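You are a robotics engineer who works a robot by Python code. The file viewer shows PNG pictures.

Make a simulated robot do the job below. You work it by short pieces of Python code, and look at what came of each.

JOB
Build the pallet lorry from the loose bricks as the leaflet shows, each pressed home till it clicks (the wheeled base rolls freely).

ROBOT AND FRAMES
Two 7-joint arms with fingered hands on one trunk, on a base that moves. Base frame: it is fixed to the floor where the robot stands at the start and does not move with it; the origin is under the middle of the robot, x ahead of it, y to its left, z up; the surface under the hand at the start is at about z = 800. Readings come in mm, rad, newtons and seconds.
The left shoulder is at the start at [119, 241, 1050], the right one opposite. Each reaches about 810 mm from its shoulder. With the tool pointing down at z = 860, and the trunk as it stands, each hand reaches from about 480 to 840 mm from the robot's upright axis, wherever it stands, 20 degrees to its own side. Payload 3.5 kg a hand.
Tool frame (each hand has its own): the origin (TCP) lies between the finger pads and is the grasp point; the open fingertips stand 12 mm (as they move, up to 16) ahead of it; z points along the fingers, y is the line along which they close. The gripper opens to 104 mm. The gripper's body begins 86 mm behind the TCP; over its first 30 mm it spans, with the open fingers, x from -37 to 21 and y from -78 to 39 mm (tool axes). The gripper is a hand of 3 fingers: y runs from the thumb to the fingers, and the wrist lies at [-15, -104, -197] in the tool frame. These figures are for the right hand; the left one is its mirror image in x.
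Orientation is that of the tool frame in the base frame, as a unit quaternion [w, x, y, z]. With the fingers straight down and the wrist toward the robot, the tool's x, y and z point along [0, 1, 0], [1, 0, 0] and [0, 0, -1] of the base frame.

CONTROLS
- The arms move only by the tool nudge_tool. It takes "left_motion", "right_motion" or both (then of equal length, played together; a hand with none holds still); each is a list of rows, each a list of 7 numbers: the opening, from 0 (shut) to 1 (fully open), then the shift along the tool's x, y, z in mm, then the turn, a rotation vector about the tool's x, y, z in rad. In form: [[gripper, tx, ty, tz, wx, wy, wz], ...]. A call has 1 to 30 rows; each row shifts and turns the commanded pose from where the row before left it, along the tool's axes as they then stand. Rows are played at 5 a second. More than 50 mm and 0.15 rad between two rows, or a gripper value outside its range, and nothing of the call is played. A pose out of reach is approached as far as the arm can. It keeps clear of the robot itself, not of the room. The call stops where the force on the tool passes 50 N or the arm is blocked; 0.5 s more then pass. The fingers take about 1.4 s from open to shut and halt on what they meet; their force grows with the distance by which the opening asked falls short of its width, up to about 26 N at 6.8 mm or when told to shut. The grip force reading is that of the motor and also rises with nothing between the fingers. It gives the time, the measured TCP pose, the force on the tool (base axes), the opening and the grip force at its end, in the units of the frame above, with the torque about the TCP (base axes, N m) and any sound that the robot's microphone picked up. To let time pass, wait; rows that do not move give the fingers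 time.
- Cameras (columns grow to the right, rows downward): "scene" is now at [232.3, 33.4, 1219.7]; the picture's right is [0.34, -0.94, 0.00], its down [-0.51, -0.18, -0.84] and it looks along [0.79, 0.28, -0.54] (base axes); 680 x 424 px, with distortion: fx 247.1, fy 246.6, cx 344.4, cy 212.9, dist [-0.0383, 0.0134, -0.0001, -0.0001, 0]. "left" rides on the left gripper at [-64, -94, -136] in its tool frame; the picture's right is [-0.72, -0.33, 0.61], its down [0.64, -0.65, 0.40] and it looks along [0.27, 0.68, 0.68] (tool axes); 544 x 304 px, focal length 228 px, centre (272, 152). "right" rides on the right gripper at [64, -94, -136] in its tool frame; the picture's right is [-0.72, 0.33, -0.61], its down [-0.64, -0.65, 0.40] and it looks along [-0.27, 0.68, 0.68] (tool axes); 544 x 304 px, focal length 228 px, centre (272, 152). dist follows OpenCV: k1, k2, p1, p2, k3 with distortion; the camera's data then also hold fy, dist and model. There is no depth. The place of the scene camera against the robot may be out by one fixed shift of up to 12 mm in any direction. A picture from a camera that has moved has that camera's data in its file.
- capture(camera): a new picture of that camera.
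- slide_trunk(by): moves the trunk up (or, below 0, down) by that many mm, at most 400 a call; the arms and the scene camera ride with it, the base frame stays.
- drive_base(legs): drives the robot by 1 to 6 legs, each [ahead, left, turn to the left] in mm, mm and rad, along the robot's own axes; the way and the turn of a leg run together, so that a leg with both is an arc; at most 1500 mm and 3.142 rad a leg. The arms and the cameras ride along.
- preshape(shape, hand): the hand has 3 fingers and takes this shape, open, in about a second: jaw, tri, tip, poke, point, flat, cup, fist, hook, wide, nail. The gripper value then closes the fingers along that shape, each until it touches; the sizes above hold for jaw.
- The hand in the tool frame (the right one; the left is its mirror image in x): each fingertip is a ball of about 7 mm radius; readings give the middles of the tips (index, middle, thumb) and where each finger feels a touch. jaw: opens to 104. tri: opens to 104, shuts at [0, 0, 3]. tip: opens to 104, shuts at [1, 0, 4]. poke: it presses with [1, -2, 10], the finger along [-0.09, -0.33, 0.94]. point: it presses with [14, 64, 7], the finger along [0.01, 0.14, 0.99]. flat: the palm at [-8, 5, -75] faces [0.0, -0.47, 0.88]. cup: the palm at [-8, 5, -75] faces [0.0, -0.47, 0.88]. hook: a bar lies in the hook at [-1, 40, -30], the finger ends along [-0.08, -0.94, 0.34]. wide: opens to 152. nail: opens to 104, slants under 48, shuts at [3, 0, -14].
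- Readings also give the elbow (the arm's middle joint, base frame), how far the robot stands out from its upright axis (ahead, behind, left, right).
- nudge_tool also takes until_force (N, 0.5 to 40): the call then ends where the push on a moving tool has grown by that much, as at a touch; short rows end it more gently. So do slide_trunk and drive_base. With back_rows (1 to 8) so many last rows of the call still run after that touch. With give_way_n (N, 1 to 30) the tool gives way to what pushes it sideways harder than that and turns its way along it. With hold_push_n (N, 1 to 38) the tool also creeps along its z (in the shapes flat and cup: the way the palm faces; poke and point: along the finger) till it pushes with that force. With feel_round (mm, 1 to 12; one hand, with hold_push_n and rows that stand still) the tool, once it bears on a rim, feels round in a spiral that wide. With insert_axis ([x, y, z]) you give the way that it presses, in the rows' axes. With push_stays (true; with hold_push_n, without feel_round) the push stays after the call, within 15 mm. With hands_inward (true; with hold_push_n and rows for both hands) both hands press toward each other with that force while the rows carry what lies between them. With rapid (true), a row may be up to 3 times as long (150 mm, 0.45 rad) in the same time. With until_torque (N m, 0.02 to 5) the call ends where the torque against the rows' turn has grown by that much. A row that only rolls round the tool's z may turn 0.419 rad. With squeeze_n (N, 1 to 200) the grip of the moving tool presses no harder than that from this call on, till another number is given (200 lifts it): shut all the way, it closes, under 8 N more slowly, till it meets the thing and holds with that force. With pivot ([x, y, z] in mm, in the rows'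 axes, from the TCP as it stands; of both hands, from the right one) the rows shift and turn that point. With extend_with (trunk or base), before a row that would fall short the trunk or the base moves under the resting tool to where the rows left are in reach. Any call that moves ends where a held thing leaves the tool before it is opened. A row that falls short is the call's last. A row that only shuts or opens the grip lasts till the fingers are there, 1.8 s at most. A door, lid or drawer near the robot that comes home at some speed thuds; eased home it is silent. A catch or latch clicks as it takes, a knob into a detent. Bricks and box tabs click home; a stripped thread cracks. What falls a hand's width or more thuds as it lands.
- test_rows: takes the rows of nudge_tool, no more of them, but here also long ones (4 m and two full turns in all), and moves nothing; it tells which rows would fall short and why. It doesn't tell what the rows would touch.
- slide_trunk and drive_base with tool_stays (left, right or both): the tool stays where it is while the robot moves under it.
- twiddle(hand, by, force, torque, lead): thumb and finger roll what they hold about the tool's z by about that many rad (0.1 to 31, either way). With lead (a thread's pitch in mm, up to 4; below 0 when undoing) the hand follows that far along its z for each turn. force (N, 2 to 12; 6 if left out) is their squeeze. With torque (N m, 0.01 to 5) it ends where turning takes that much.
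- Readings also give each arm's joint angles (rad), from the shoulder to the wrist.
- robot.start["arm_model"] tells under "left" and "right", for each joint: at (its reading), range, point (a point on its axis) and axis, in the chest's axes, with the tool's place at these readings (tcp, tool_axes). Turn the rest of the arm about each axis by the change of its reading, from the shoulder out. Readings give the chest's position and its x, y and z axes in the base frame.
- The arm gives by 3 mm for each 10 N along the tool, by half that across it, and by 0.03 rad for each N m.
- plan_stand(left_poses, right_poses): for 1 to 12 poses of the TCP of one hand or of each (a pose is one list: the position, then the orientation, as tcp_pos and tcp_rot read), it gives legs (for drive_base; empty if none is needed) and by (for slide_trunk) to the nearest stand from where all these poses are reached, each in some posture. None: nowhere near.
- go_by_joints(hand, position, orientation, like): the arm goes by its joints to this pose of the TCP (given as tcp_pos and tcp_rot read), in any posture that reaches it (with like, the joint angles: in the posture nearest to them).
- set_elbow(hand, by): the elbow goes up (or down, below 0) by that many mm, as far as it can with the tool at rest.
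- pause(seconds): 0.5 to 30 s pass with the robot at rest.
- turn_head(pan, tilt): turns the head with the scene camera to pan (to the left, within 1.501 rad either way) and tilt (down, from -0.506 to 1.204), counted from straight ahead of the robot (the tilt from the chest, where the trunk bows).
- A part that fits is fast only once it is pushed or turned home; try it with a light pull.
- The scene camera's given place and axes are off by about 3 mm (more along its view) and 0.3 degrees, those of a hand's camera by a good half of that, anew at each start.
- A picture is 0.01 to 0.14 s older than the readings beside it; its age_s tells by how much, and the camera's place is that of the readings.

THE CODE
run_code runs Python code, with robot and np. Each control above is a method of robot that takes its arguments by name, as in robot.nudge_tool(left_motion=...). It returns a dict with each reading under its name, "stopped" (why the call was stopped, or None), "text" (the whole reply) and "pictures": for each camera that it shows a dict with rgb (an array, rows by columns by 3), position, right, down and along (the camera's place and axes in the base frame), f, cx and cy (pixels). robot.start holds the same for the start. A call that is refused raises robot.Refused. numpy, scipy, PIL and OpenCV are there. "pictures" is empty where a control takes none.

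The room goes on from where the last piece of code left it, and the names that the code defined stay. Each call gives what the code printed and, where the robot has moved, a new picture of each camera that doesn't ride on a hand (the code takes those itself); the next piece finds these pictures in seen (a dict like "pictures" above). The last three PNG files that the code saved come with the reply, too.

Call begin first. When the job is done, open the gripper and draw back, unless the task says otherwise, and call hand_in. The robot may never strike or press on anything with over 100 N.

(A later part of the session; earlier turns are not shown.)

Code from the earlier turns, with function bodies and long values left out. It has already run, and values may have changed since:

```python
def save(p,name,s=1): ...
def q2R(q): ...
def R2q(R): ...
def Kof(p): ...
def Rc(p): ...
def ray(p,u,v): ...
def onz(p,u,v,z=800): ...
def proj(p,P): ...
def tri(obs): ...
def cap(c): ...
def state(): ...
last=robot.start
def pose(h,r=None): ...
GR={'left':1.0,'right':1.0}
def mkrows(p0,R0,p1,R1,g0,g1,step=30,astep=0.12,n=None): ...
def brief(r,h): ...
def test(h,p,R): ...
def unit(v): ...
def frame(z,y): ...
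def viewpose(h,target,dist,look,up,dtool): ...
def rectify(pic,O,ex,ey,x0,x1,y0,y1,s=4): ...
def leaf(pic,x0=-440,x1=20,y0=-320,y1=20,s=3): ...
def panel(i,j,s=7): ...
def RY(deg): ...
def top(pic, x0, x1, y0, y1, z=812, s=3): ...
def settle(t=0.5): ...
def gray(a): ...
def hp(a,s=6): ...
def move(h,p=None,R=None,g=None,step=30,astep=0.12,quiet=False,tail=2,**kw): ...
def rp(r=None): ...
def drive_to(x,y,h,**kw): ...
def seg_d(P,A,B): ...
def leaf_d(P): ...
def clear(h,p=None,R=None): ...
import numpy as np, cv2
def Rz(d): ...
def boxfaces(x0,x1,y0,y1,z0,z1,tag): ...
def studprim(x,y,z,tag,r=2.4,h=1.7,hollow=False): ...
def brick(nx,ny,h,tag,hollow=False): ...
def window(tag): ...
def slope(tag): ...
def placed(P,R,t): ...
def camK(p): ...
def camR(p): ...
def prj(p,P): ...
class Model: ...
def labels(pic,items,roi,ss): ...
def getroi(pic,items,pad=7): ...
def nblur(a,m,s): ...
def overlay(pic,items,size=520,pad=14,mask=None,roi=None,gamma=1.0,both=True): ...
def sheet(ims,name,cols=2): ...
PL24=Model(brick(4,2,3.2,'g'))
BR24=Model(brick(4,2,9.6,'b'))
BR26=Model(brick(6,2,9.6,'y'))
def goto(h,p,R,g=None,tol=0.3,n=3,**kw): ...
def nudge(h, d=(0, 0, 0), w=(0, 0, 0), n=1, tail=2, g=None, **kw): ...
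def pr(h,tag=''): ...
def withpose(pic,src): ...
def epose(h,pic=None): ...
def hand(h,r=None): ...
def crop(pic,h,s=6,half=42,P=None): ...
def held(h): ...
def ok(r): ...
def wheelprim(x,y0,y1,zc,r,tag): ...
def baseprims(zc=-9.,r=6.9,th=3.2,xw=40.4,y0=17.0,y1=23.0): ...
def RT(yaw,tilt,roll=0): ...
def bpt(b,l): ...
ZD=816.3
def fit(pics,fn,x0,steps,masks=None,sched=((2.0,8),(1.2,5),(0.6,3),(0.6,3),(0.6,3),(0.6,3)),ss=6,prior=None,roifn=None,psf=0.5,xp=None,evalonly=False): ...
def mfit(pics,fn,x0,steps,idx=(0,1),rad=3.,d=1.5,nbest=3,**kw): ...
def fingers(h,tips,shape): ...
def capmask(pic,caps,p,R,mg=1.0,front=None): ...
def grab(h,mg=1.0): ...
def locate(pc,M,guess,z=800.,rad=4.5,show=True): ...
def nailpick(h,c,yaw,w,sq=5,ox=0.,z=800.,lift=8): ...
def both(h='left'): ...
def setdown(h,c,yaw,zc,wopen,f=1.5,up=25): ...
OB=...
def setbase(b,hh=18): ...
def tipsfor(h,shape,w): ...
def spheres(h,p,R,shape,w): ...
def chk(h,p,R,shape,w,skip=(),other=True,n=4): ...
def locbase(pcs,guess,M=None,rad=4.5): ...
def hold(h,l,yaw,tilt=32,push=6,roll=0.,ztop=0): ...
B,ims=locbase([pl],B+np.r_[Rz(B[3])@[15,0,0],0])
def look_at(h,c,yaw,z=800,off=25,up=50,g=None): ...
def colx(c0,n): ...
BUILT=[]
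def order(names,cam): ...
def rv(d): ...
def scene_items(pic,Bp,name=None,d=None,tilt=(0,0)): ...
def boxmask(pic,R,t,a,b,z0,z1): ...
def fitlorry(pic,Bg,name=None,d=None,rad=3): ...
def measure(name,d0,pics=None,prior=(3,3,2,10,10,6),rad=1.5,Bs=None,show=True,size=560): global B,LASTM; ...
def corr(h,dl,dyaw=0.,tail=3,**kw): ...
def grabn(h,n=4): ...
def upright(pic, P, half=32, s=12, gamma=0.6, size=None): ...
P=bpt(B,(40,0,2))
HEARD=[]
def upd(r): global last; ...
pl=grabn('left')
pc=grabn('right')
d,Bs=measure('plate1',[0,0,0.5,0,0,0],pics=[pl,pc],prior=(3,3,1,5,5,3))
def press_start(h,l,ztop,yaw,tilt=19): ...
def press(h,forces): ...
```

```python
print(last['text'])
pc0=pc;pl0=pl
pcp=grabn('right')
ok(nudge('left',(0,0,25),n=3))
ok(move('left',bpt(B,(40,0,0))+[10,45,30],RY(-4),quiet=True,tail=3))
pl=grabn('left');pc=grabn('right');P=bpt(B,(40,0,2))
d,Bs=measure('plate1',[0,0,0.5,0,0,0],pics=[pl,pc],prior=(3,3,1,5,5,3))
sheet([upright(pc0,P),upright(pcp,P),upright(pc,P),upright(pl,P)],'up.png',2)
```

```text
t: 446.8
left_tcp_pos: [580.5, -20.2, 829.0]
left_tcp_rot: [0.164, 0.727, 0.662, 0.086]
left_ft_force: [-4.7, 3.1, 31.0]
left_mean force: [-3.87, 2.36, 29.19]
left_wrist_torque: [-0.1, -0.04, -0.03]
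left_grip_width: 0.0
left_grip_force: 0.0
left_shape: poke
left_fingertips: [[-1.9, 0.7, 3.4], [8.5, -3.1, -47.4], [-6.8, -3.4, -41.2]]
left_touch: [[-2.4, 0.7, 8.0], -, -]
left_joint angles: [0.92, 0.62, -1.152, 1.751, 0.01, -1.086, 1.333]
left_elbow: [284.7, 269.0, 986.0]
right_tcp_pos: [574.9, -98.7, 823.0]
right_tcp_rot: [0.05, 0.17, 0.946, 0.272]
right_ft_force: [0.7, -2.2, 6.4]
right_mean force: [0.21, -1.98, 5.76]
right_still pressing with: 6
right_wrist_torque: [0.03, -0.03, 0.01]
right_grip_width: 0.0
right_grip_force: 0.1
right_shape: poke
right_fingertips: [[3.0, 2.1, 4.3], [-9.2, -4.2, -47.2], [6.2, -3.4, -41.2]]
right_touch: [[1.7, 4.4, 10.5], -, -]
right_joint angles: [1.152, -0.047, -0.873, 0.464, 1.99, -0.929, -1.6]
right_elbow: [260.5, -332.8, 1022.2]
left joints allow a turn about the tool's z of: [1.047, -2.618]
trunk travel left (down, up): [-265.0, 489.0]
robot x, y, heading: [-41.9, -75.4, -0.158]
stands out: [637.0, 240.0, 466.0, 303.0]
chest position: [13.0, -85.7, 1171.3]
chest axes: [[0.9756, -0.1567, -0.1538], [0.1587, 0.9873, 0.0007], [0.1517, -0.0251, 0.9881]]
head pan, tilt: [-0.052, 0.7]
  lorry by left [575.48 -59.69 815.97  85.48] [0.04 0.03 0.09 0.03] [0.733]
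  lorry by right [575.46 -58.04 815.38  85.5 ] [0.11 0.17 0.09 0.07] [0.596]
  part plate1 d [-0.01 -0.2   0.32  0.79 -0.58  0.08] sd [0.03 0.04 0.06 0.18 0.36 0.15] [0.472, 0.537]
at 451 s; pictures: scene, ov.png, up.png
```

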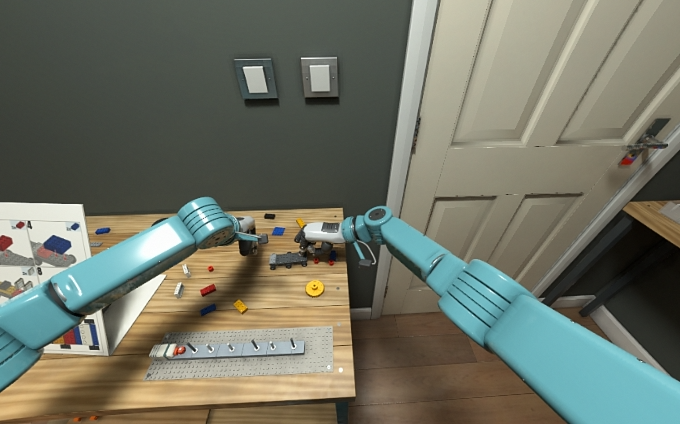

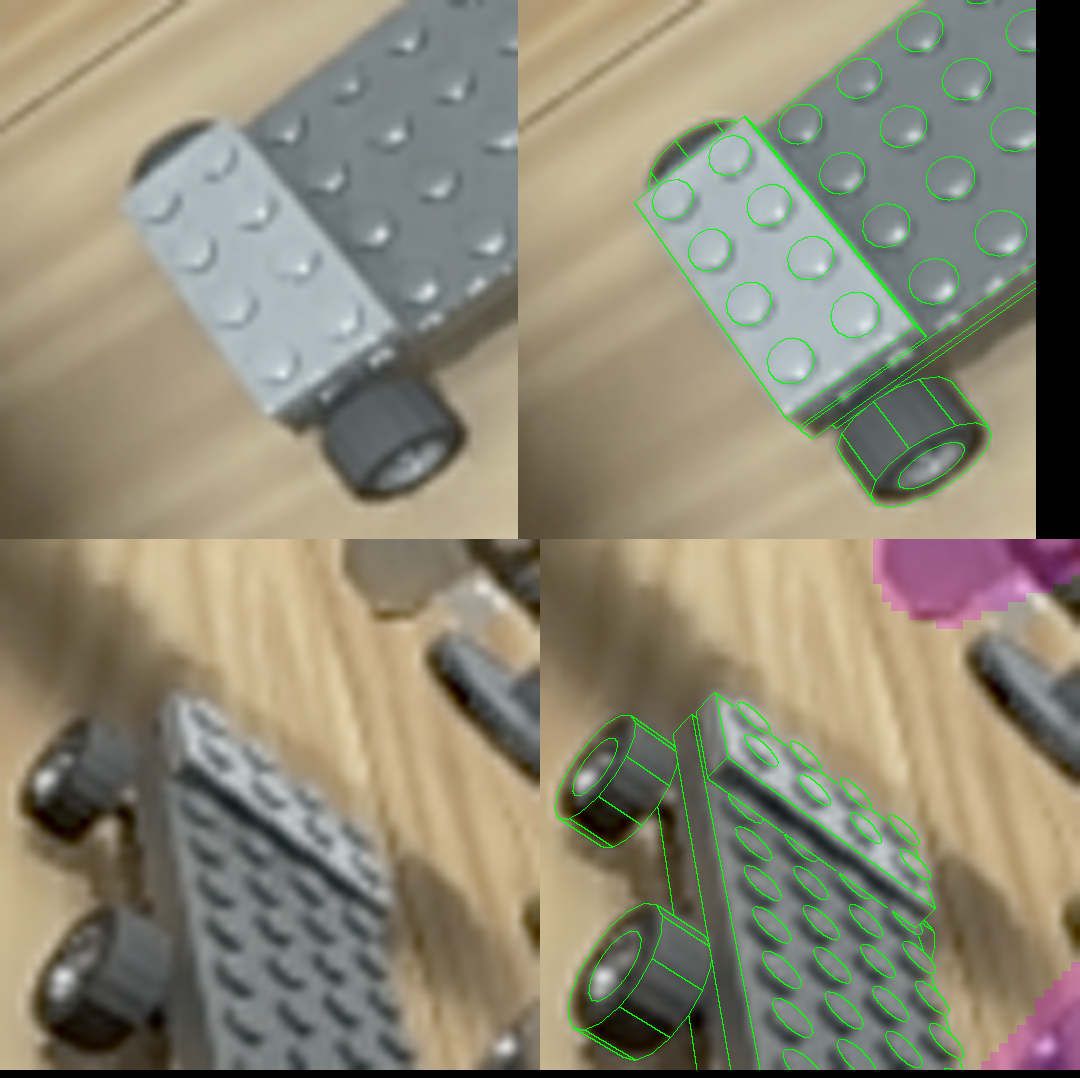

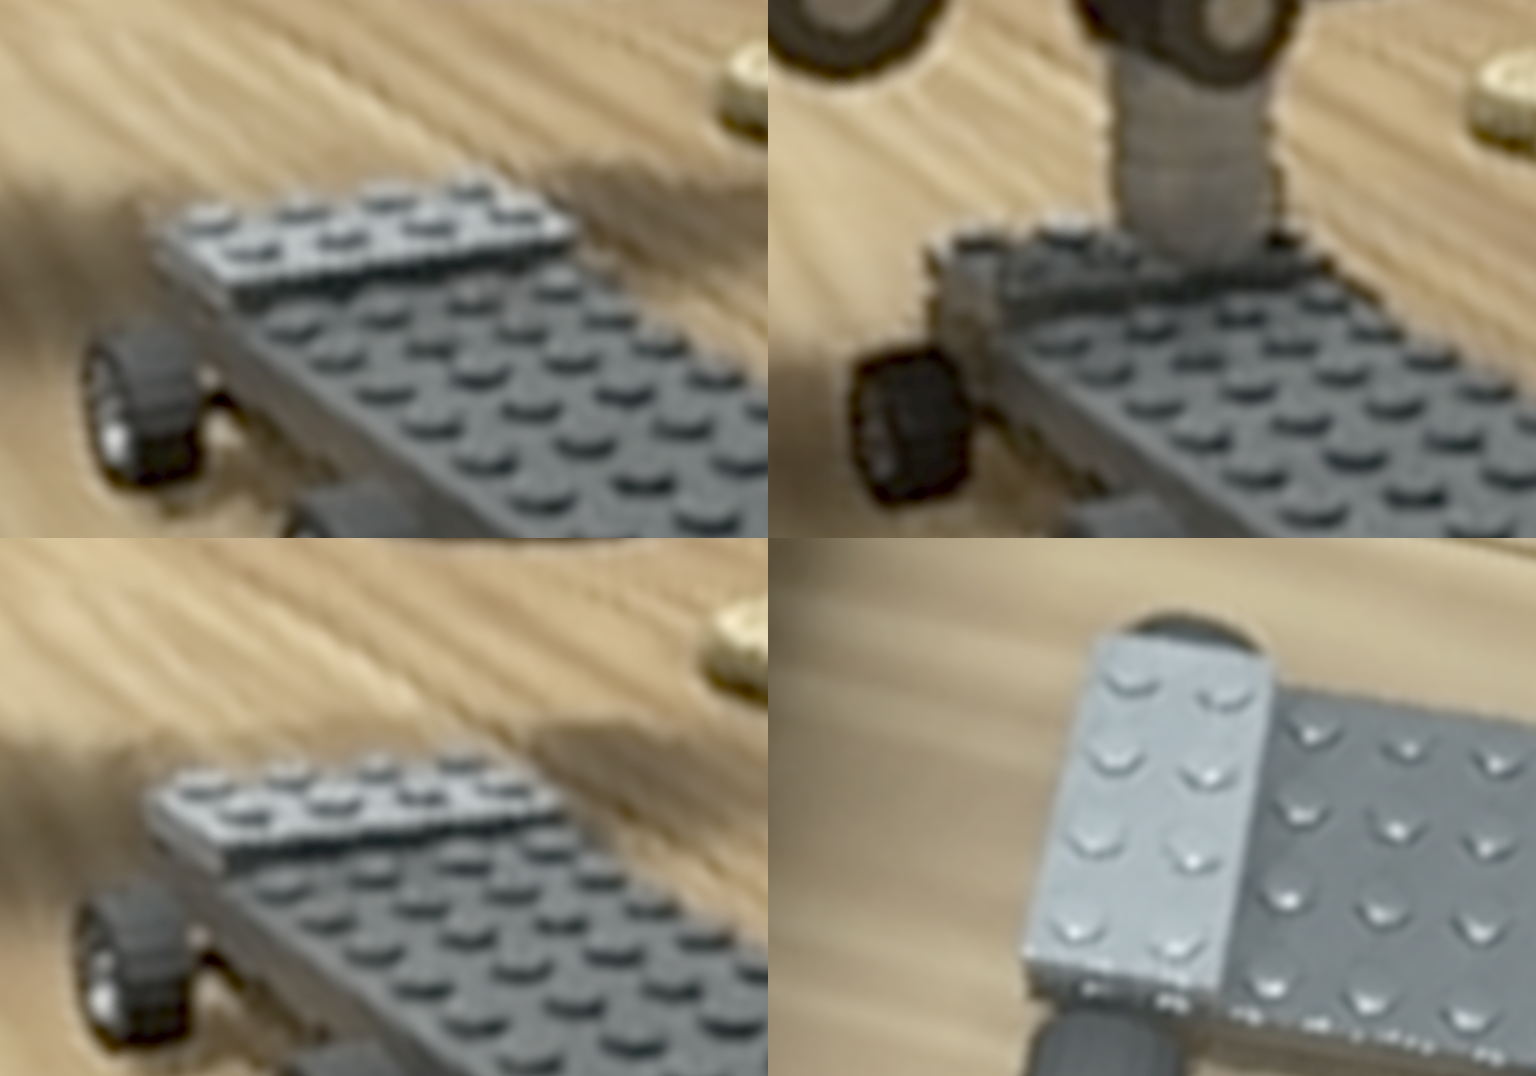

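```python
B[:2]=Bs[0][:2];B[3]=85.5;setbase(B)
press_start('left',(40,9),3.2+0.5,-4)
press('left',[10,18,24,30])
pcp=grabn('right');sheet([upright(pcp,P)],'up.png',2)
```

```text
finger dir [-0.    0.01 -1.  ]
chk left [(58.6, 'otherhand'), (72.1, 'motor'), (76.8, 'ygear'), (86.5, 'y24')]
touch [571.3, -17.6, 829.5] True
  tips [[-1.3, 1.3, 2.9], [8.5, -3.1, -47.4], [-6.8, -3.4, -41.2]] touch [[-1.1, 0.2, 9.1], None, None] w 0.0 gf 0.0
10 [572.1, -18.7, 827.1] [-1.4, 1.3, 11.7] [-1.3, 1.3, 2.9] None
18 [572.4, -19.0, 826.8] [-2.7, 2.6, 17.4] [-2.2, 0.7, 3.3] None
   !!! 461.9 heard: click
24 [571.2, -19.4, 827.4] [-4.0, 1.4, 22.3] [-2.7, 1.3, 2.2] None
at 462 s; pictures: scene, up.png
```

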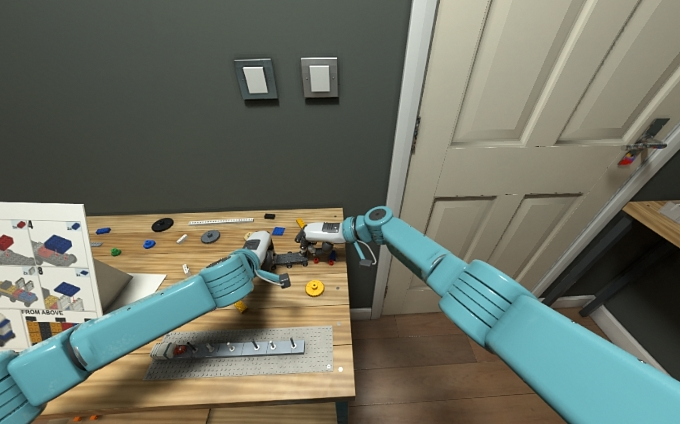

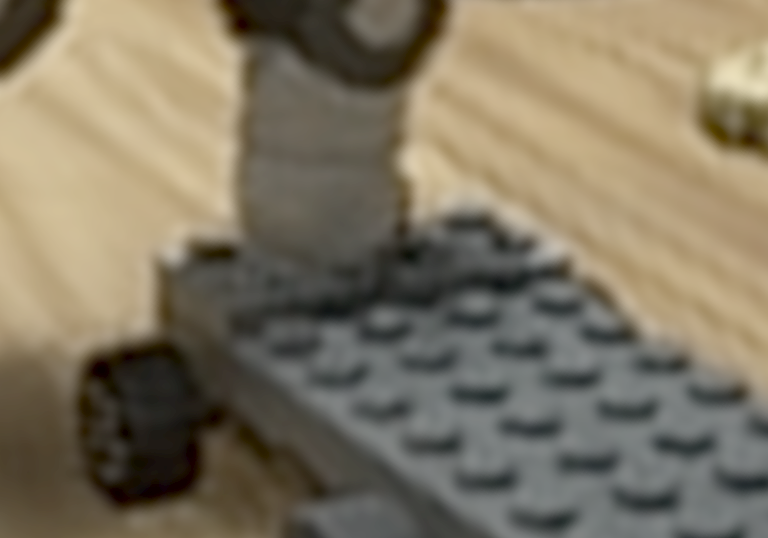

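```python
ok(nudge('left',(0,0,25),n=3))
ok(move('left',bpt(B,(40,0,0))+[10,45,30],RY(-4),quiet=True,tail=3))
pl=grabn('left');pc=grabn('right')
d,Bs=measure('plate1',[0,0,0.2,0,0,0],pics=[pl,pc],prior=(3,3,1,5,5,3))
BUILT.append('plate1');B[:2]=Bs[0][:2];B[3]=Bs[0][3]
ok(nudge('right',(0,0,12),n=4));ok(nudge('right',(0,0,60),n=3))
ok(move('right',(420,-330,1150),RY(-9)))
ok(move('left',(560,60,900),RY(-30)));print(last['left_elbow'],last['chest position'])
```

```text
lorry by left [576.34 -59.31 816.36  85.45] [0.04 0.03 0.09 0.03] [0.722]
  lorry by right [574.99 -58.   816.05  85.46] [0.11 0.16 0.08 0.07] [0.595]
  part plate1 d [ 0.08 -0.14 -0.08 -1.21 -0.71 -0.09] sd [0.03 0.04 0.06 0.19 0.41 0.15] [0.464, 0.557]
right t 471.1 pos [420.8, -330.4, 1149.7] q [-0.002, 0.759, 0.651, 0.001] F [-0.5, 0.4, -0.3] w 0.0 gf 0.1 stop None
   > right joints allow a turn about the tool's z of: [2.269, -2.443]
left t 472.5 pos [558.8, 61.6, 900.6] q [0.001, 0.866, 0.5, 0.0] F [0.6, -0.2, 0.1] w 0.0 gf 0.0 stop None
   > left joints allow a turn about the tool's z of: [1.92, -2.967]
[294.2, 336.7, 1065.5] [18.8, -87.1, 1167.5]
at 472 s; pictures: scene, ov.png
```

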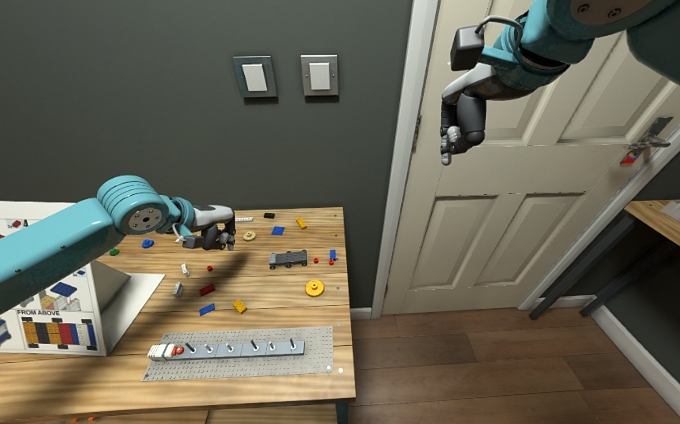

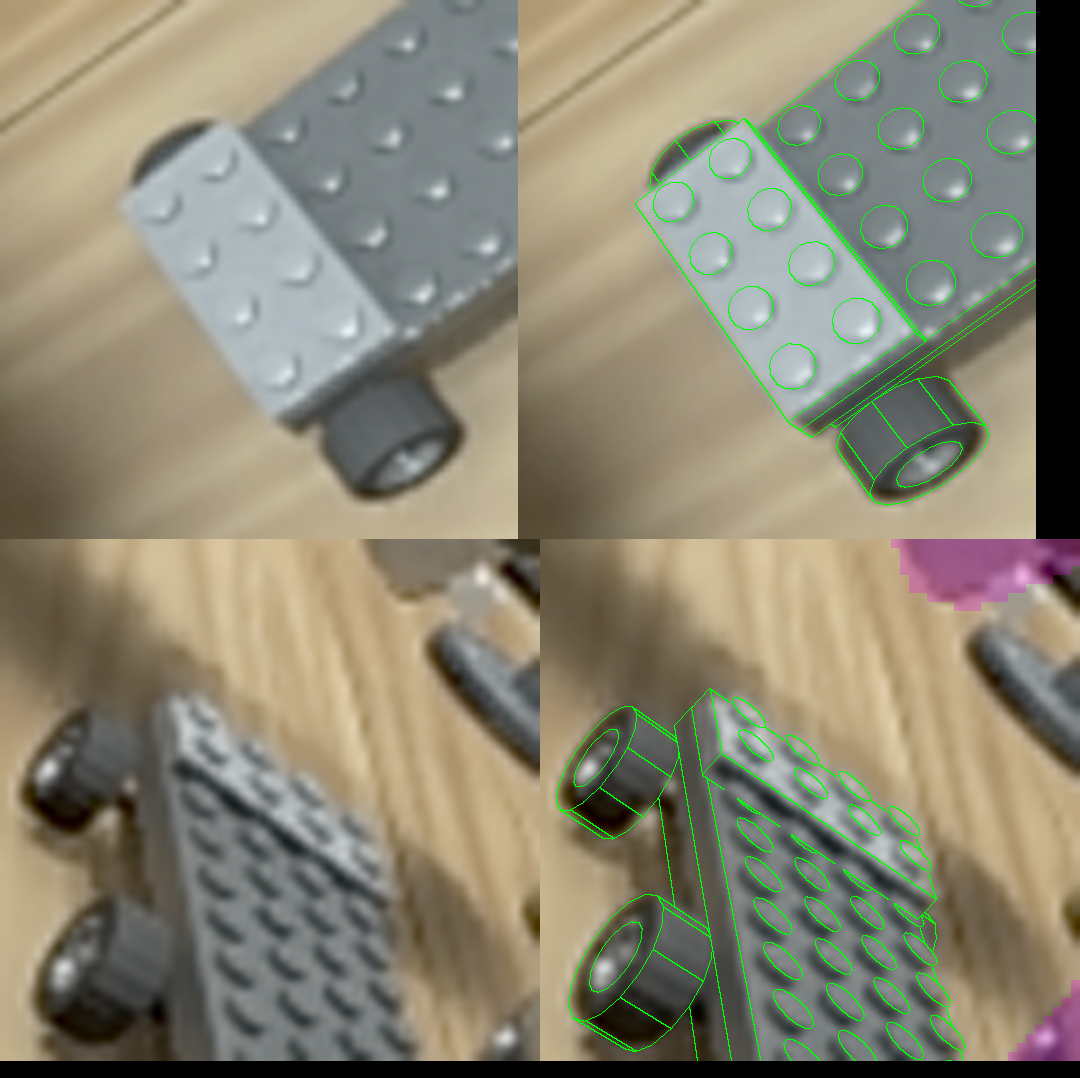

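```python
def rel(a,l,z):
    x,y,h=rp();return np.array([x+a*np.cos(h)-l*np.sin(h),y+a*np.sin(h)+l*np.cos(h),z])
def unrel(P):
    x,y,h=rp();d=np.array(P[:2])-[x,y];return np.array([d[0]*np.cos(h)+d[1]*np.sin(h),-d[0]*np.sin(h)+d[1]*np.cos(h),P[2]])
def trunk_to(z,**kw):
    dz=z-last['chest position'][2]
    while abs(dz)>5:
        s=float(np.clip(dz,-390,390));r=upd(robot.slide_trunk(by=s,**kw));dz-=s
        if r['stopped']: print(r['stopped']);return r
    return settle()
ok(trunk_to(1530))
ok(move('left',rel(590,190,1170),RY(np.degrees(rp()[2])-27)))
print(unrel(last['left_elbow']),last['stands out'])
r=upd(robot.set_elbow(hand='left',by=-60));print(r['stopped'],unrel(last['left_elbow']),last['stands out'],last['left_joint angles'])
upd(robot.preshape(shape='nail',hand='left'));GR['left']=42/104
print(unrel(last['right_tcp_pos']),unrel(last['right_elbow']))
```

```text
left t 479.9 pos [569.8, 19.6, 1170.1] q [0.002, 0.891, 0.455, -0.002] F [0.9, -0.3, -0.1] w 0.0 gf 0.0 stop None
   > left joints allow a turn about the tool's z of: [0.873, -1.92]
[ 246.16  364.88 1363.8 ] [633.0, 240.0, 443.0, 466.0]
None [ 228.39  276.78 1310.4 ] [633.0, 240.0, 330.0, 467.0] [0.66, 0.133, -0.152, 1.246, 0.435, -1.274, -0.36]
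[ 496.83 -178.85 1510.3 ] [ 290.   -393.98 1538.8 ]
at 482 s; pictures: scene
```

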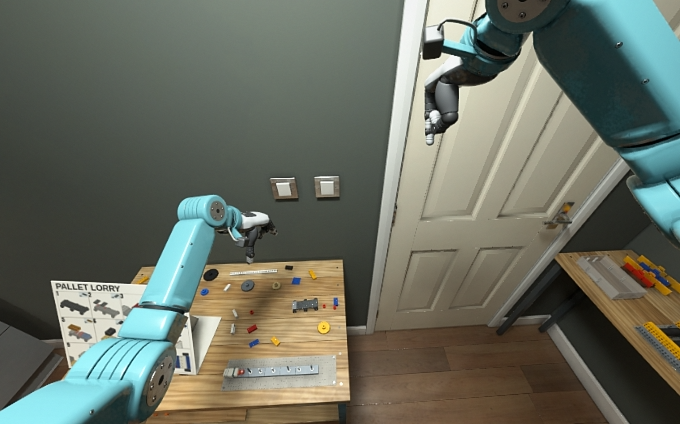

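```python
def to_left(x=370,y=1010):
    ok(drive_to(-70,60,rp()[2]));ok(drive_to(50,1070,np.radians(-65)));ok(drive_to(x,y,np.radians(-65)));settle();clear('left')
to_left()
print(last['left_tcp_pos'])
ok(move('left',(790,560,1170),RY(-95)));clear('left')
ok(trunk_to(1380));clear('left')
ok(trunk_to(1250));clear('left');print(last['left_tcp_pos'],last['left_joint angles'])
pl=grab('left');save(pl,'left.png',2)
```

```text
base [-66.4, 59.1, -0.157] None
base [59.7, 1046.9, -1.148] None
base [373.4, 1016.4, -1.137] None
left (wall,leaflet) {'tcp': (127, 180), 'wrist': (126, 332), 'cam': (203, 246), 'fore': (171, 313), 'elbow': (260, 354)}
[791.5, 564.0, 1171.6]
left t 498.5 pos [790.0, 559.6, 1169.0] q [0.001, 0.999, -0.041, 0.0] F [0.7, 0.6, 0.2] w 53.9 gf 1.9 stop None
   > left joints allow a turn about the tool's z of: [0.698, -1.92]
left (wall,leaflet) {'tcp': (128, 179), 'wrist': (121, 331), 'cam': (199, 245), 'fore': (166, 313), 'elbow': (254, 357)}
left (wall,leaflet) {'tcp': (128, 156), 'wrist': (122, 207), 'cam': (200, 108), 'fore': (160, 197), 'elbow': (234, 286)}
left (wall,leaflet) {'tcp': (127, 219), 'wrist': (121, 149), 'cam': (199, 82), 'fore': (151, 157), 'elbow': (212, 284)}
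[790.3, 558.9, 888.4] [0.7, 0.307, -0.361, 1.405, 0.611, -1.253, -0.216]
at 504 s; pictures: scene, left.png
```

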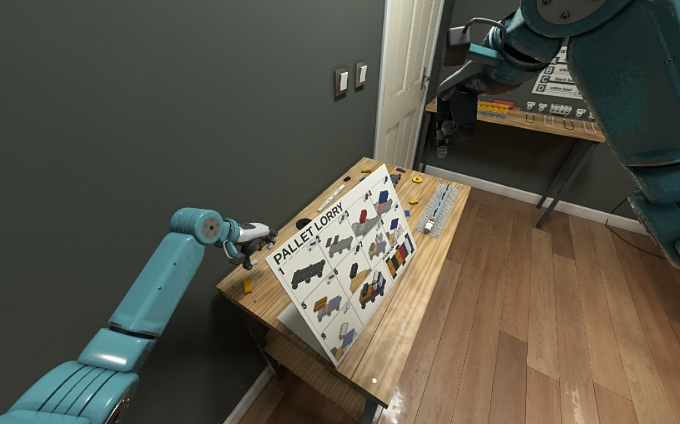

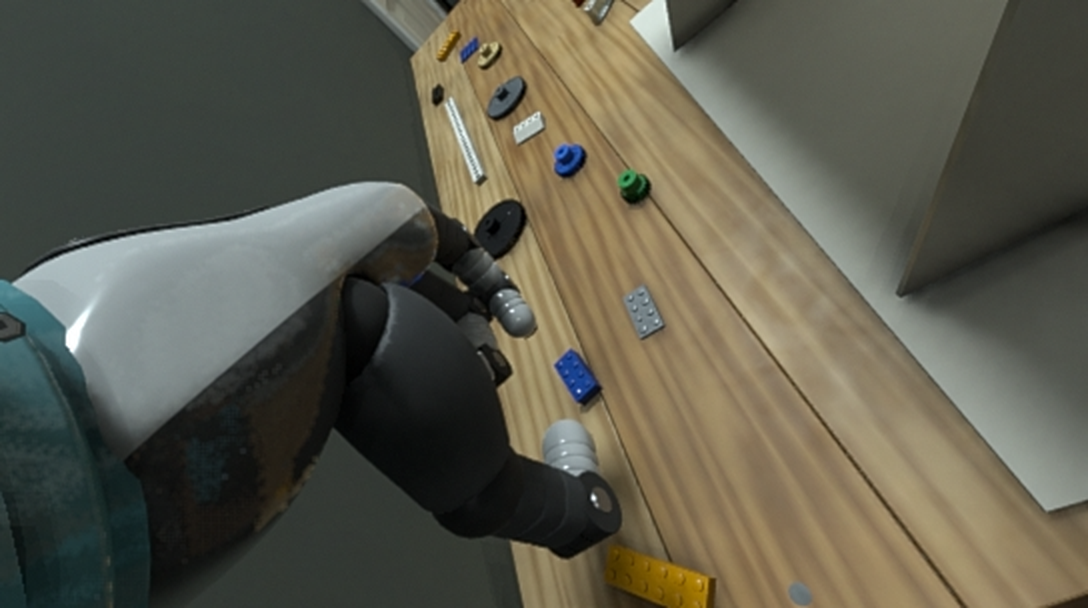

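```python
c=onz(pl,645/2,311/2,803);gA,i1=locate(pl,PL24,[c[0],c[1],80],rad=3)
c=onz(pl,577/2,376/2,806);bl,i2=locate(pl,BR24,[c[0],c[1],90],rad=3)
c=onz(pl,660/2,578/2,808);ye,i3=locate(pl,BR26,[c[0],c[1],-50],rad=3)
sheet([i1,i2,i3],'ov.png',2)
OB['blue4']=(*bl,16,8,11.3);OB['yel4']=(*ye,24,8,11.3)
for p,yw in [((*gA[:2],790),gA[2]-180),((*ye[:2],805),-95)]:
    print(test('left',p,RY(yw))['text']);clear('left',p,RY(yw));chk('left',p,RY(yw),'nail',42)
```

```text
loc [755.47 493.04  75.75] [0.07 0.08 0.41] [0.422]
loc [810.32 497.85  91.75] [0.08 0.11 0.43] [0.42]
loc [828.49 607.09 -45.92] [0.04 0.04 0.14] [0.408]
every row is in reach
left fingertips at the last pose, as now bent (base frame): [[746.0, 467.0, 805.0], [764.0, 495.0, 838.0], [761.0, 522.0, 806.0]]
left (wall,leaflet) {'tcp': (151, 254), 'wrist': (127, 167), 'cam': (207, 129), 'fore': (155, 143), 'elbow': (212, 284)}
chk left [(19.9, 'green'), (32.7, 'blue4'), (69.9, 'yel4'), (80.2, 'bgear')]
every row is in reach
left fingertips at the last pose, as now bent (base frame): [[824.0, 580.0, 820.0], [837.0, 611.0, 853.0], [830.0, 637.0, 821.0]]
left (wall,leaflet) {'tcp': (98, 281), 'wrist': (91, 203), 'cam': (169, 158), 'fore': (131, 205), 'elbow': (212, 284)}
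chk left [(8.0, 'yel4'), (34.5, 'blue4'), (156.5, 'green'), (185.2, 'kgear')]
at 504 s; pictures: scene, ov.png
```

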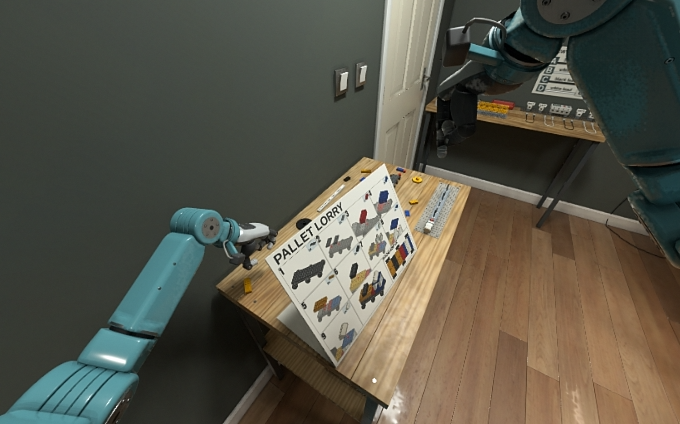

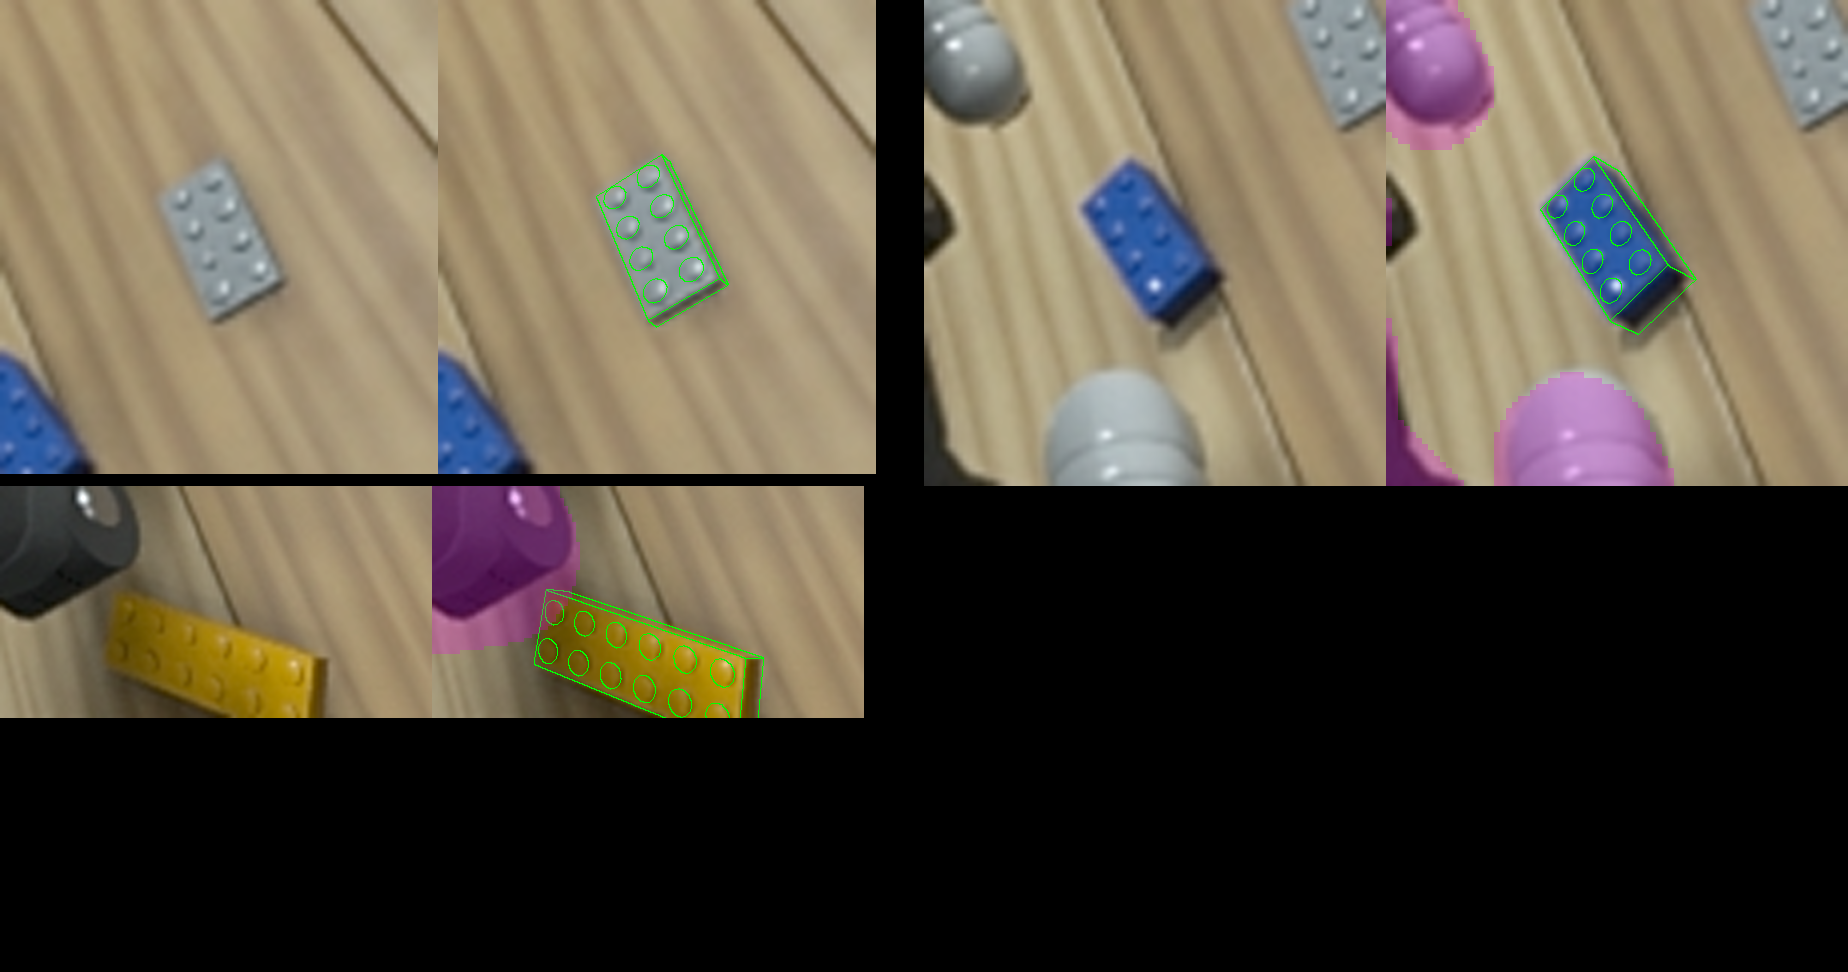

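```python
ok(move('left',(810,585,860),RY(-95),g=41/104,quiet=True));clear('left')
ok(move('left',(ye[0],ye[1],845),RY(-95),quiet=True,tail=3));clear('left')
pl=grab('left');ye,i3=locate(pl,BR26,ye,rad=1.5)
ok(move('left',(785,540,845),RY(-100),quiet=True))
pl=look_at('left',gA,gA[2]-180)
gA,i1=locate(pl,PL24,gA,rad=1.5);sheet([i1,i3],'ov.png',2)
```

```text
left (wall,leaflet) {'tcp': (113, 244), 'wrist': (105, 170), 'cam': (184, 115), 'fore': (142, 186), 'elbow': (214, 311)}
left (wall,leaflet) {'tcp': (96, 261), 'wrist': (89, 194), 'cam': (167, 141), 'fore': (128, 212), 'elbow': (206, 332)}
loc [829.37 607.96 -45.67] [0.05 0.06 0.2 ] [0.635]
left (wall,leaflet) {'tcp': (125, 247), 'wrist': (101, 173), 'cam': (181, 123), 'fore': (143, 128), 'elbow': (226, 198)}
loc [755.63 492.02  76.15] [0.05 0.04 0.26] [0.548]
at 508 s; pictures: scene, ov.png
```

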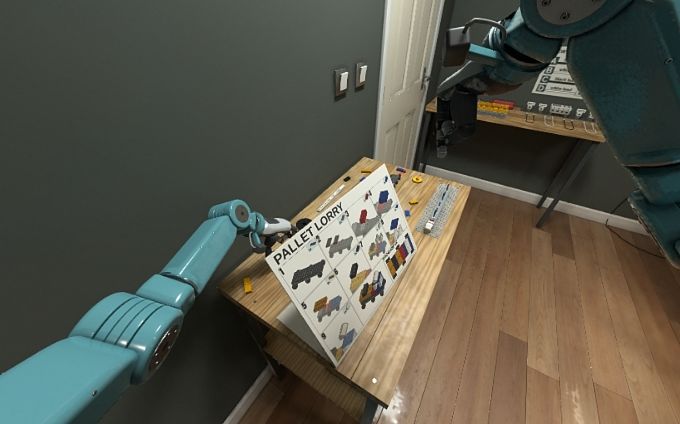

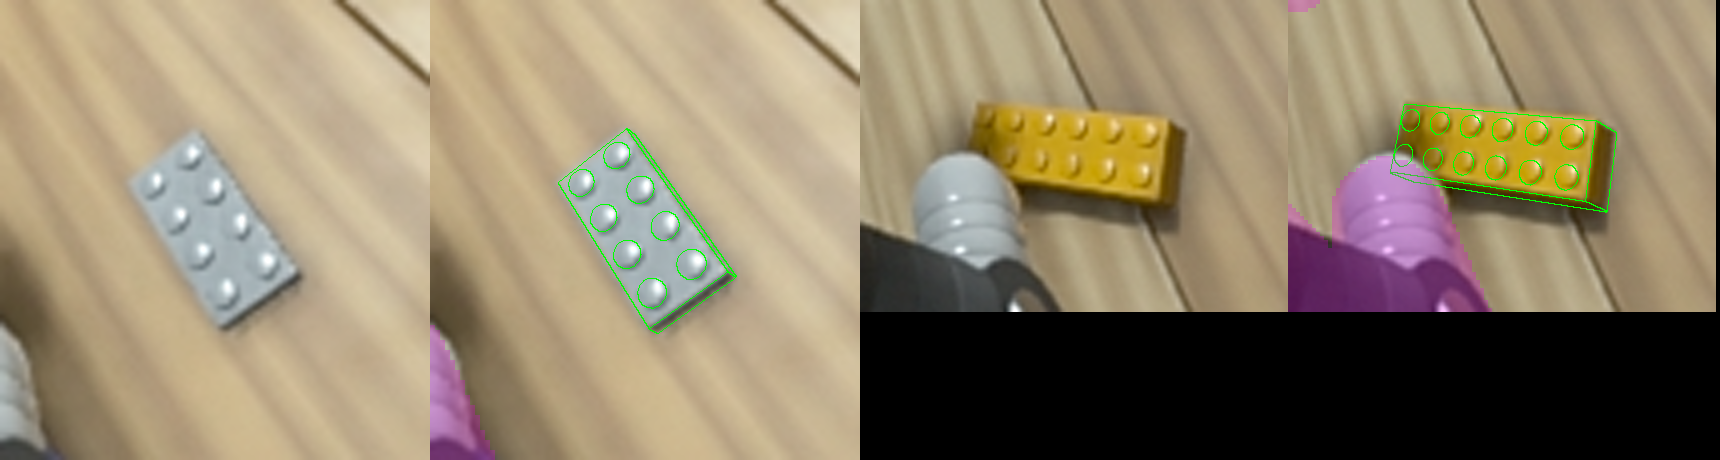

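```python
nailpick('left',gA,gA[2]-180,31,sq=6,ox=-1,lift=24)
ped=np.array(ye[:2])-6*np.array([np.cos(np.radians(ye[2])),np.sin(np.radians(ye[2]))])
ok(move('left',(770,560,818),RY(-101),step=15,quiet=True));hand('left')
R=RY(-100);pp=np.r_[ped,0]-R@np.array([-0.5,-1,0])
setdown('left',pp,-100,793.5+11.3,42,f=1.2,up=30)
pl=look_at('left',ped,-100,z=811,off=8,up=50)
gP,i1=locate(pl,PL24,[ped[0],ped[1],80],z=811.3,rad=3);sheet([i1],'ov.png',2)
```

```text
touch z [757.5, 492.7, 793.5] True
  tips [[-0.8, 28.2, -13.5], [8.4, -4.0, -47.4], [-0.8, -28.6, -15.2]] touch [[-5.2, 23.8, -6.9], None, None] w 41.8 gf 0.0
shut [757.0, 493.5, 794.7] None
  tips [[-2.0, 19.7, -12.3], [8.5, -4.2, -54.3], [-1.6, -23.2, -14.8]] touch [[-0.6, 14.9, -8.3], None, [0.7, -16.6, -7.4]] w 25.8 gf 5.9
lift [757.1, 492.4, 817.4] None
  tips [[-2.0, 19.7, -12.3], [8.2, -3.3, -59.3], [-2.7, -21.6, -15.4]] touch [[2.5, 14.8, -8.4], None, [1.7, -16.5, -7.3]] w 25.7 gf 6.4
  tips [[-2.0, 19.7, -12.3], [8.2, -3.3, -59.3], [-2.7, -21.6, -15.4]] touch [[1.6, 15.6, -7.8], None, [1.1, -17.7, -7.0]] w 25.7 gf 6.4
down [825.0, 609.6, 804.8] True
  tips [[-1.2, 27.6, -14.5], [9.5, -4.0, -48.0], [-0.3, -29.0, -14.3]] touch None w 42.3 gf 0.0
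left (wall,leaflet) {'tcp': (94, 255), 'wrist': (80, 204), 'cam': (158, 148), 'fore': (119, 221), 'elbow': (198, 337)}
loc [824.71 610.75  80.4 ] [0.1  0.11 0.57] [0.745]
at 526 s; pictures: scene, ov.png
```

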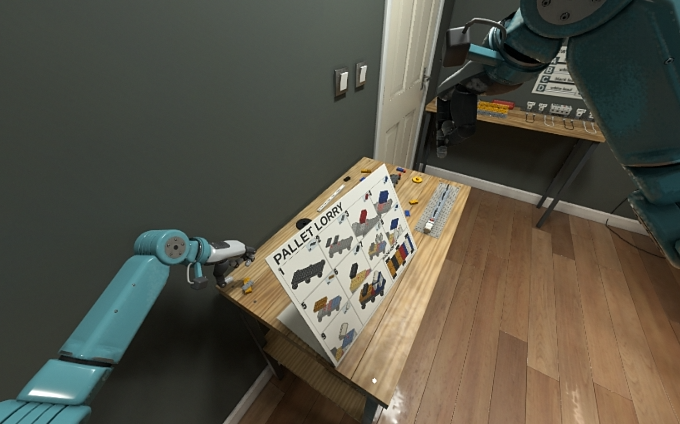

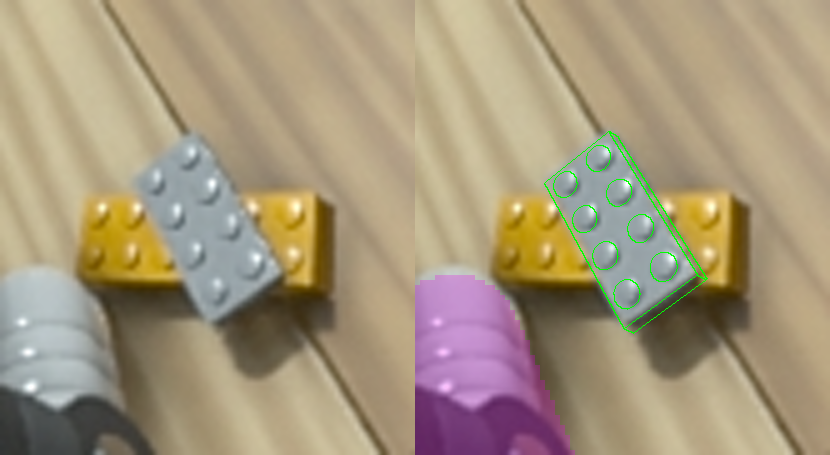

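```python
def tippick(h,c,yaw,w,zc,sq=8,extra=10,lift=10,ox=0.,oy=0.):
    # zc: height of the ball centres
    R=RY(yaw);p=np.array([c[0],c[1],zc+3.4])-R@np.array([ox,-0.4+oy,0])
    ok(move(h,p+[0,0,28],R,g=(w+extra)/104,quiet=True,tail=3))
    ok(move(h,p+[0,0,12],R,quiet=True,tail=3,step=10));e1=p+[0,0,12]-pose(h)[0]
    r=nudge(h,np.array([0,0,-12])+e1*0.5,n=6,tail=2,until_force=4)
    if r['stopped']: brief(r,h);hand(h);raise Exception('touched on the way down')
    print('at',r[h+'_tcp_pos'],'want',p)
    GR[h]=0.
    r=upd(robot.nudge_tool(**{h+'_motion':[[0,0,0,0,0,0,0]]*3},squeeze_n=sq));print('shut',r[h+'_tcp_pos'],r[h+'_ft_force'],r['stopped']);hand(h)
    if lift: r=nudge(h,(0,0,lift),n=max(1,int(lift/6)));print('lift',r[h+'_tcp_pos'],r['stopped']);hand(h)
    return r
upd(robot.preshape(shape='tip',hand='left'))
chk('left',(gP[0],gP[1],816.3),RY(gP[2]-180),'tip',32)
tippick('left',gP,gP[2]-180,32,813.0,sq=8,lift=12)
ok(move('left',(785,570,822),None,quiet=True));hand('left')
a=crop(grab('left'),'left')
rows=[[0,0,0,-8,0,0,0],[0,0,0,8,0,0,0],[0,8,0,0,0,0,0],[0,-8,0,0,0,0,0],[0,0,8,0,0,0,0],[0,0,-8,0,0,0,0]]*4+[[0]*7]*2
r=upd(robot.nudge_tool(left_motion=rows));brief(r,'left');hand('left')
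settle(10);hand('left')
sheet([a,crop(grab('left'),'left')],'ov.png')
```

```text
chk left [(3.5, 'yel4'), (57.6, 'blue4'), (175.3, 'green'), (211.6, 'kgear')]
at [826.5, 609.0, 816.4] want [824.65 610.36 816.4 ]
shut [826.6, 609.0, 816.6] [-0.2, -0.1, -0.5] None
  tips [[-0.4, 19.2, 4.3], [8.5, -4.4, -54.7], [0.0, -23.2, 2.5]] touch [[-0.3, 15.0, 4.0], None, [0.3, -17.2, 3.1]] w 27.2 gf 7.7
lift [827.2, 610.0, 829.8] None
  tips [[-0.4, 19.2, 4.3], [9.0, -2.4, -59.1], [0.0, -23.2, 2.5]] touch [[-0.3, 14.8, 4.5], None, [0.3, -17.4, 3.3]] w 27.2 gf 7.8
  tips [[-0.4, 19.2, 4.3], [9.0, -2.4, -59.1], [0.0, -23.2, 2.5]] touch [[-0.6, 15.0, 3.7], None, [0.4, -17.3, 4.0]] w 27.2 gf 8.0
left t 540.2 pos [783.8, 569.2, 820.0] q [0.001, 0.997, -0.083, 0.004] F [1.2, 0.3, 0.2] w 26.5 gf 7.9 stop None
   > left joints allow a turn about the tool's z of: [0.873, -2.094]
  tips [[-0.4, 19.2, 4.3], [8.9, -2.0, -58.4], [0.7, -21.8, 3.5]] touch [[-0.2, 15.4, 3.9], None, [0.5, -17.2, 3.0]] w 26.5 gf 7.9
  tips [[-0.4, 19.2, 4.3], [8.9, -2.0, -58.4], [-0.1, -21.5, 3.5]] touch [[-0.1, 15.0, 4.0], None, [-0.4, -17.3, 2.8]] w 25.2 gf 8.1
at 550 s; pictures: scene, ov.png
```

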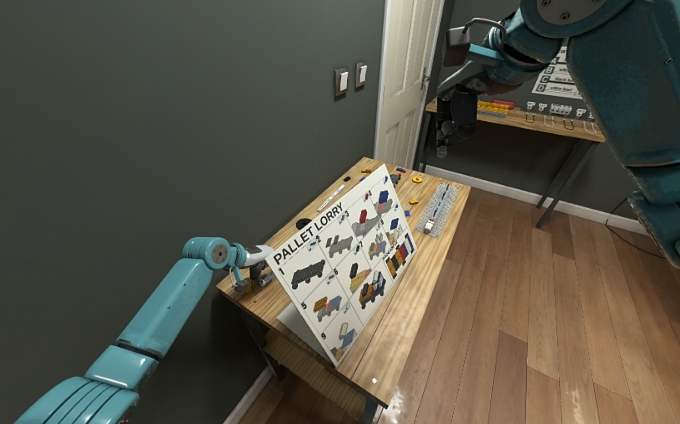

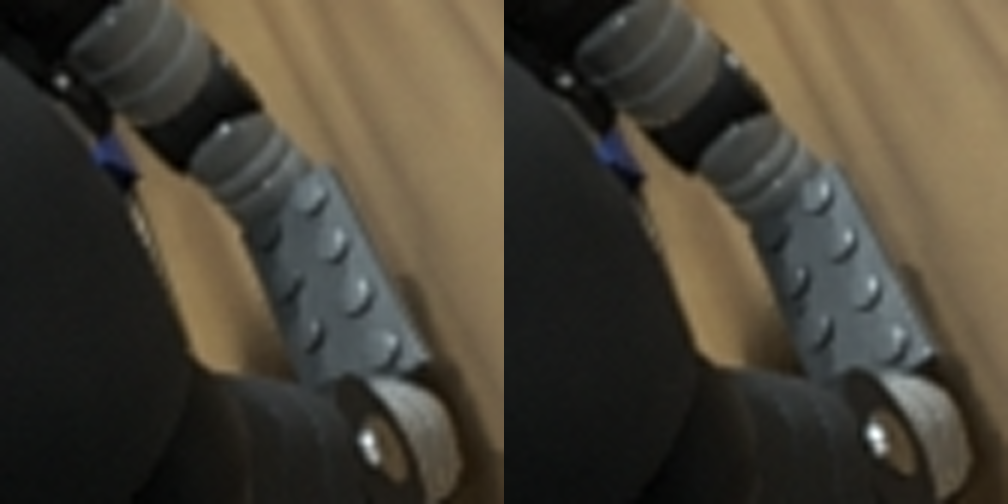

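```python
def leave_left():
    ok(move('left',(795,565,885),RY(-95),quiet=True,step=15));clear('left')
    ok(trunk_to(1535));hand('left');print(last['left_tcp_pos'])
    ok(drive_to(50,1070,np.radians(-9)));hand('left')
    ok(drive_to(-70,60,np.radians(-9)));ok(drive_to(-40,-80,np.radians(-9)));hand('left');print(last['left_tcp_pos']);clear('left')
leave_left()
sheet([crop(grab('left'),'left')],'ov.png')
```

```text
left (wall,leaflet) {'tcp': (124, 223), 'wrist': (117, 153), 'cam': (195, 87), 'fore': (149, 162), 'elbow': (213, 289)}
  tips [[-0.4, 19.2, 4.3], [8.9, -2.0, -58.4], [0.3, -23.9, 3.4]] touch [[-0.5, 15.4, 4.0], None, [0.0, -17.3, 3.0]] w 26.2 gf 8.6
[794.3, 565.5, 1170.6]
base [46.4, 1064.8, -0.158] None
  tips [[-0.4, 19.2, 4.3], [8.9, -2.0, -58.4], [0.3, -23.9, 3.4]] touch [[-0.2, 14.5, 4.2], None, [0.1, -17.7, 3.2]] w 26.2 gf 8.2
base [-68.1, 66.3, -0.152] None
base [-38.7, -80.7, -0.154] None
  tips [[-0.4, 19.2, 4.3], [8.9, -2.0, -58.4], [0.2, -23.0, 2.0]] touch [[-0.3, 15.2, 4.2], None, [-0.3, -15.9, 3.1]] w 25.8 gf 8.3
[569.0, 21.3, 1170.2]
left (wall,leaflet) {'tcp': (256, 261), 'wrist': (340, 343), 'cam': (370, 344), 'fore': (431, 344), 'elbow': (614, 414)}
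at 568 s; pictures: scene, ov.png
```

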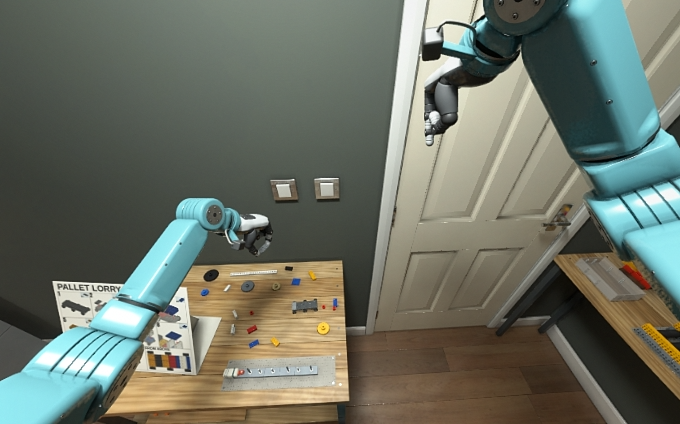

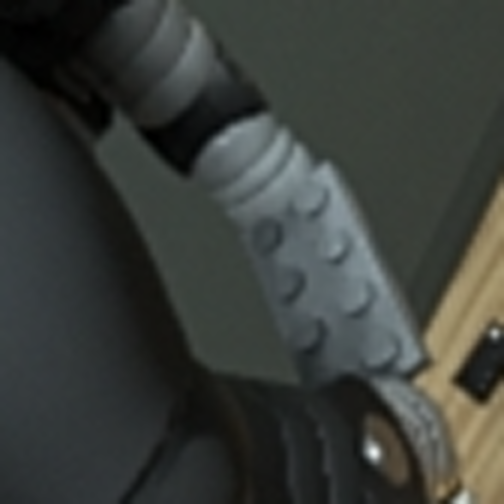

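```python
def arrive():
    ok(trunk_to(1260));ok(trunk_to(1170,tool_stays='left'));hand('left')
    r=upd(robot.set_elbow(hand='left',by=70));print(last['left_tcp_pos'],last['left_elbow']);clear('left')
def findB(h='left',rad=4.5):
    global B
    p=grab(h);x,sd,co=fitlorry(p,B,rad=rad);print('lorry',x,sd,co);B=np.r_[x[:2],ZD,x[3]];setbase(B)
    return overlay(p,scene_items(p,x),pad=10,mask=p['mask'],gamma=0.75,size=600)
arrive()
ok(move('left',bpt(B,(40,0,0))+[10,45,45],RY(-5),quiet=True,tail=3,step=15))
im=findB()
ok(move('right',(560,-220,950),RT(65,32),quiet=True));print(last['right_elbow'])
hold('right',(-34,0),70)
im2=findB(rad=3);sheet([im,im2],'ov.png',1)
chk('left',bpt(B,(8,0,5)),RY(B[3]-90),'tip',28)
```

```text
tips [[-0.4, 19.2, 4.3], [8.9, -2.0, -58.4], [0.2, -23.0, 2.0]] touch [[0.3, 14.6, 3.7], None, [-0.6, -16.9, 3.0]] w 25.7 gf 7.9
[568.1, 19.0, 893.2] [302.2, 290.4, 1030.5]
left (wall,leaflet) {'tcp': (257, 277), 'wrist': (340, 175), 'cam': (370, 251), 'fore': (415, 151), 'elbow': (564, 203)}
lorry [576.04 -60.41 815.89  85.39] [0.03 0.02 0.05 0.02] [0.61]
[223.5, -469.2, 1015.4]
chk right [(17.8, 'bush1'), (31.1, 'bush2'), (33.2, 'blue2'), (46.0, 'ygear')]
touch [575.4, -94.8, 825.1] True
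right t 589.0 pos [574.6, -94.8, 822.5] q [0.048, 0.168, 0.947, 0.271] F [-1.3, 0.1, 3.6] w 0.0 gf 0.1 stop None
  tips [[0.9, 5.1, 5.8], [-9.2, -4.2, -47.2], [6.2, -3.4, -41.2]] touch [[0.8, 2.4, 9.3], None, None] w 0.0 gf 0.1
lorry [576.55 -54.84 817.47  85.49] [0.05 0.03 0.1  0.04] [0.72]
chk left [(-3.5, 'wheels'), (-2.0, 'base'), (28.1, 'otherhand'), (60.7, 'ygear')]
at 589 s; pictures: scene, ov.png
```

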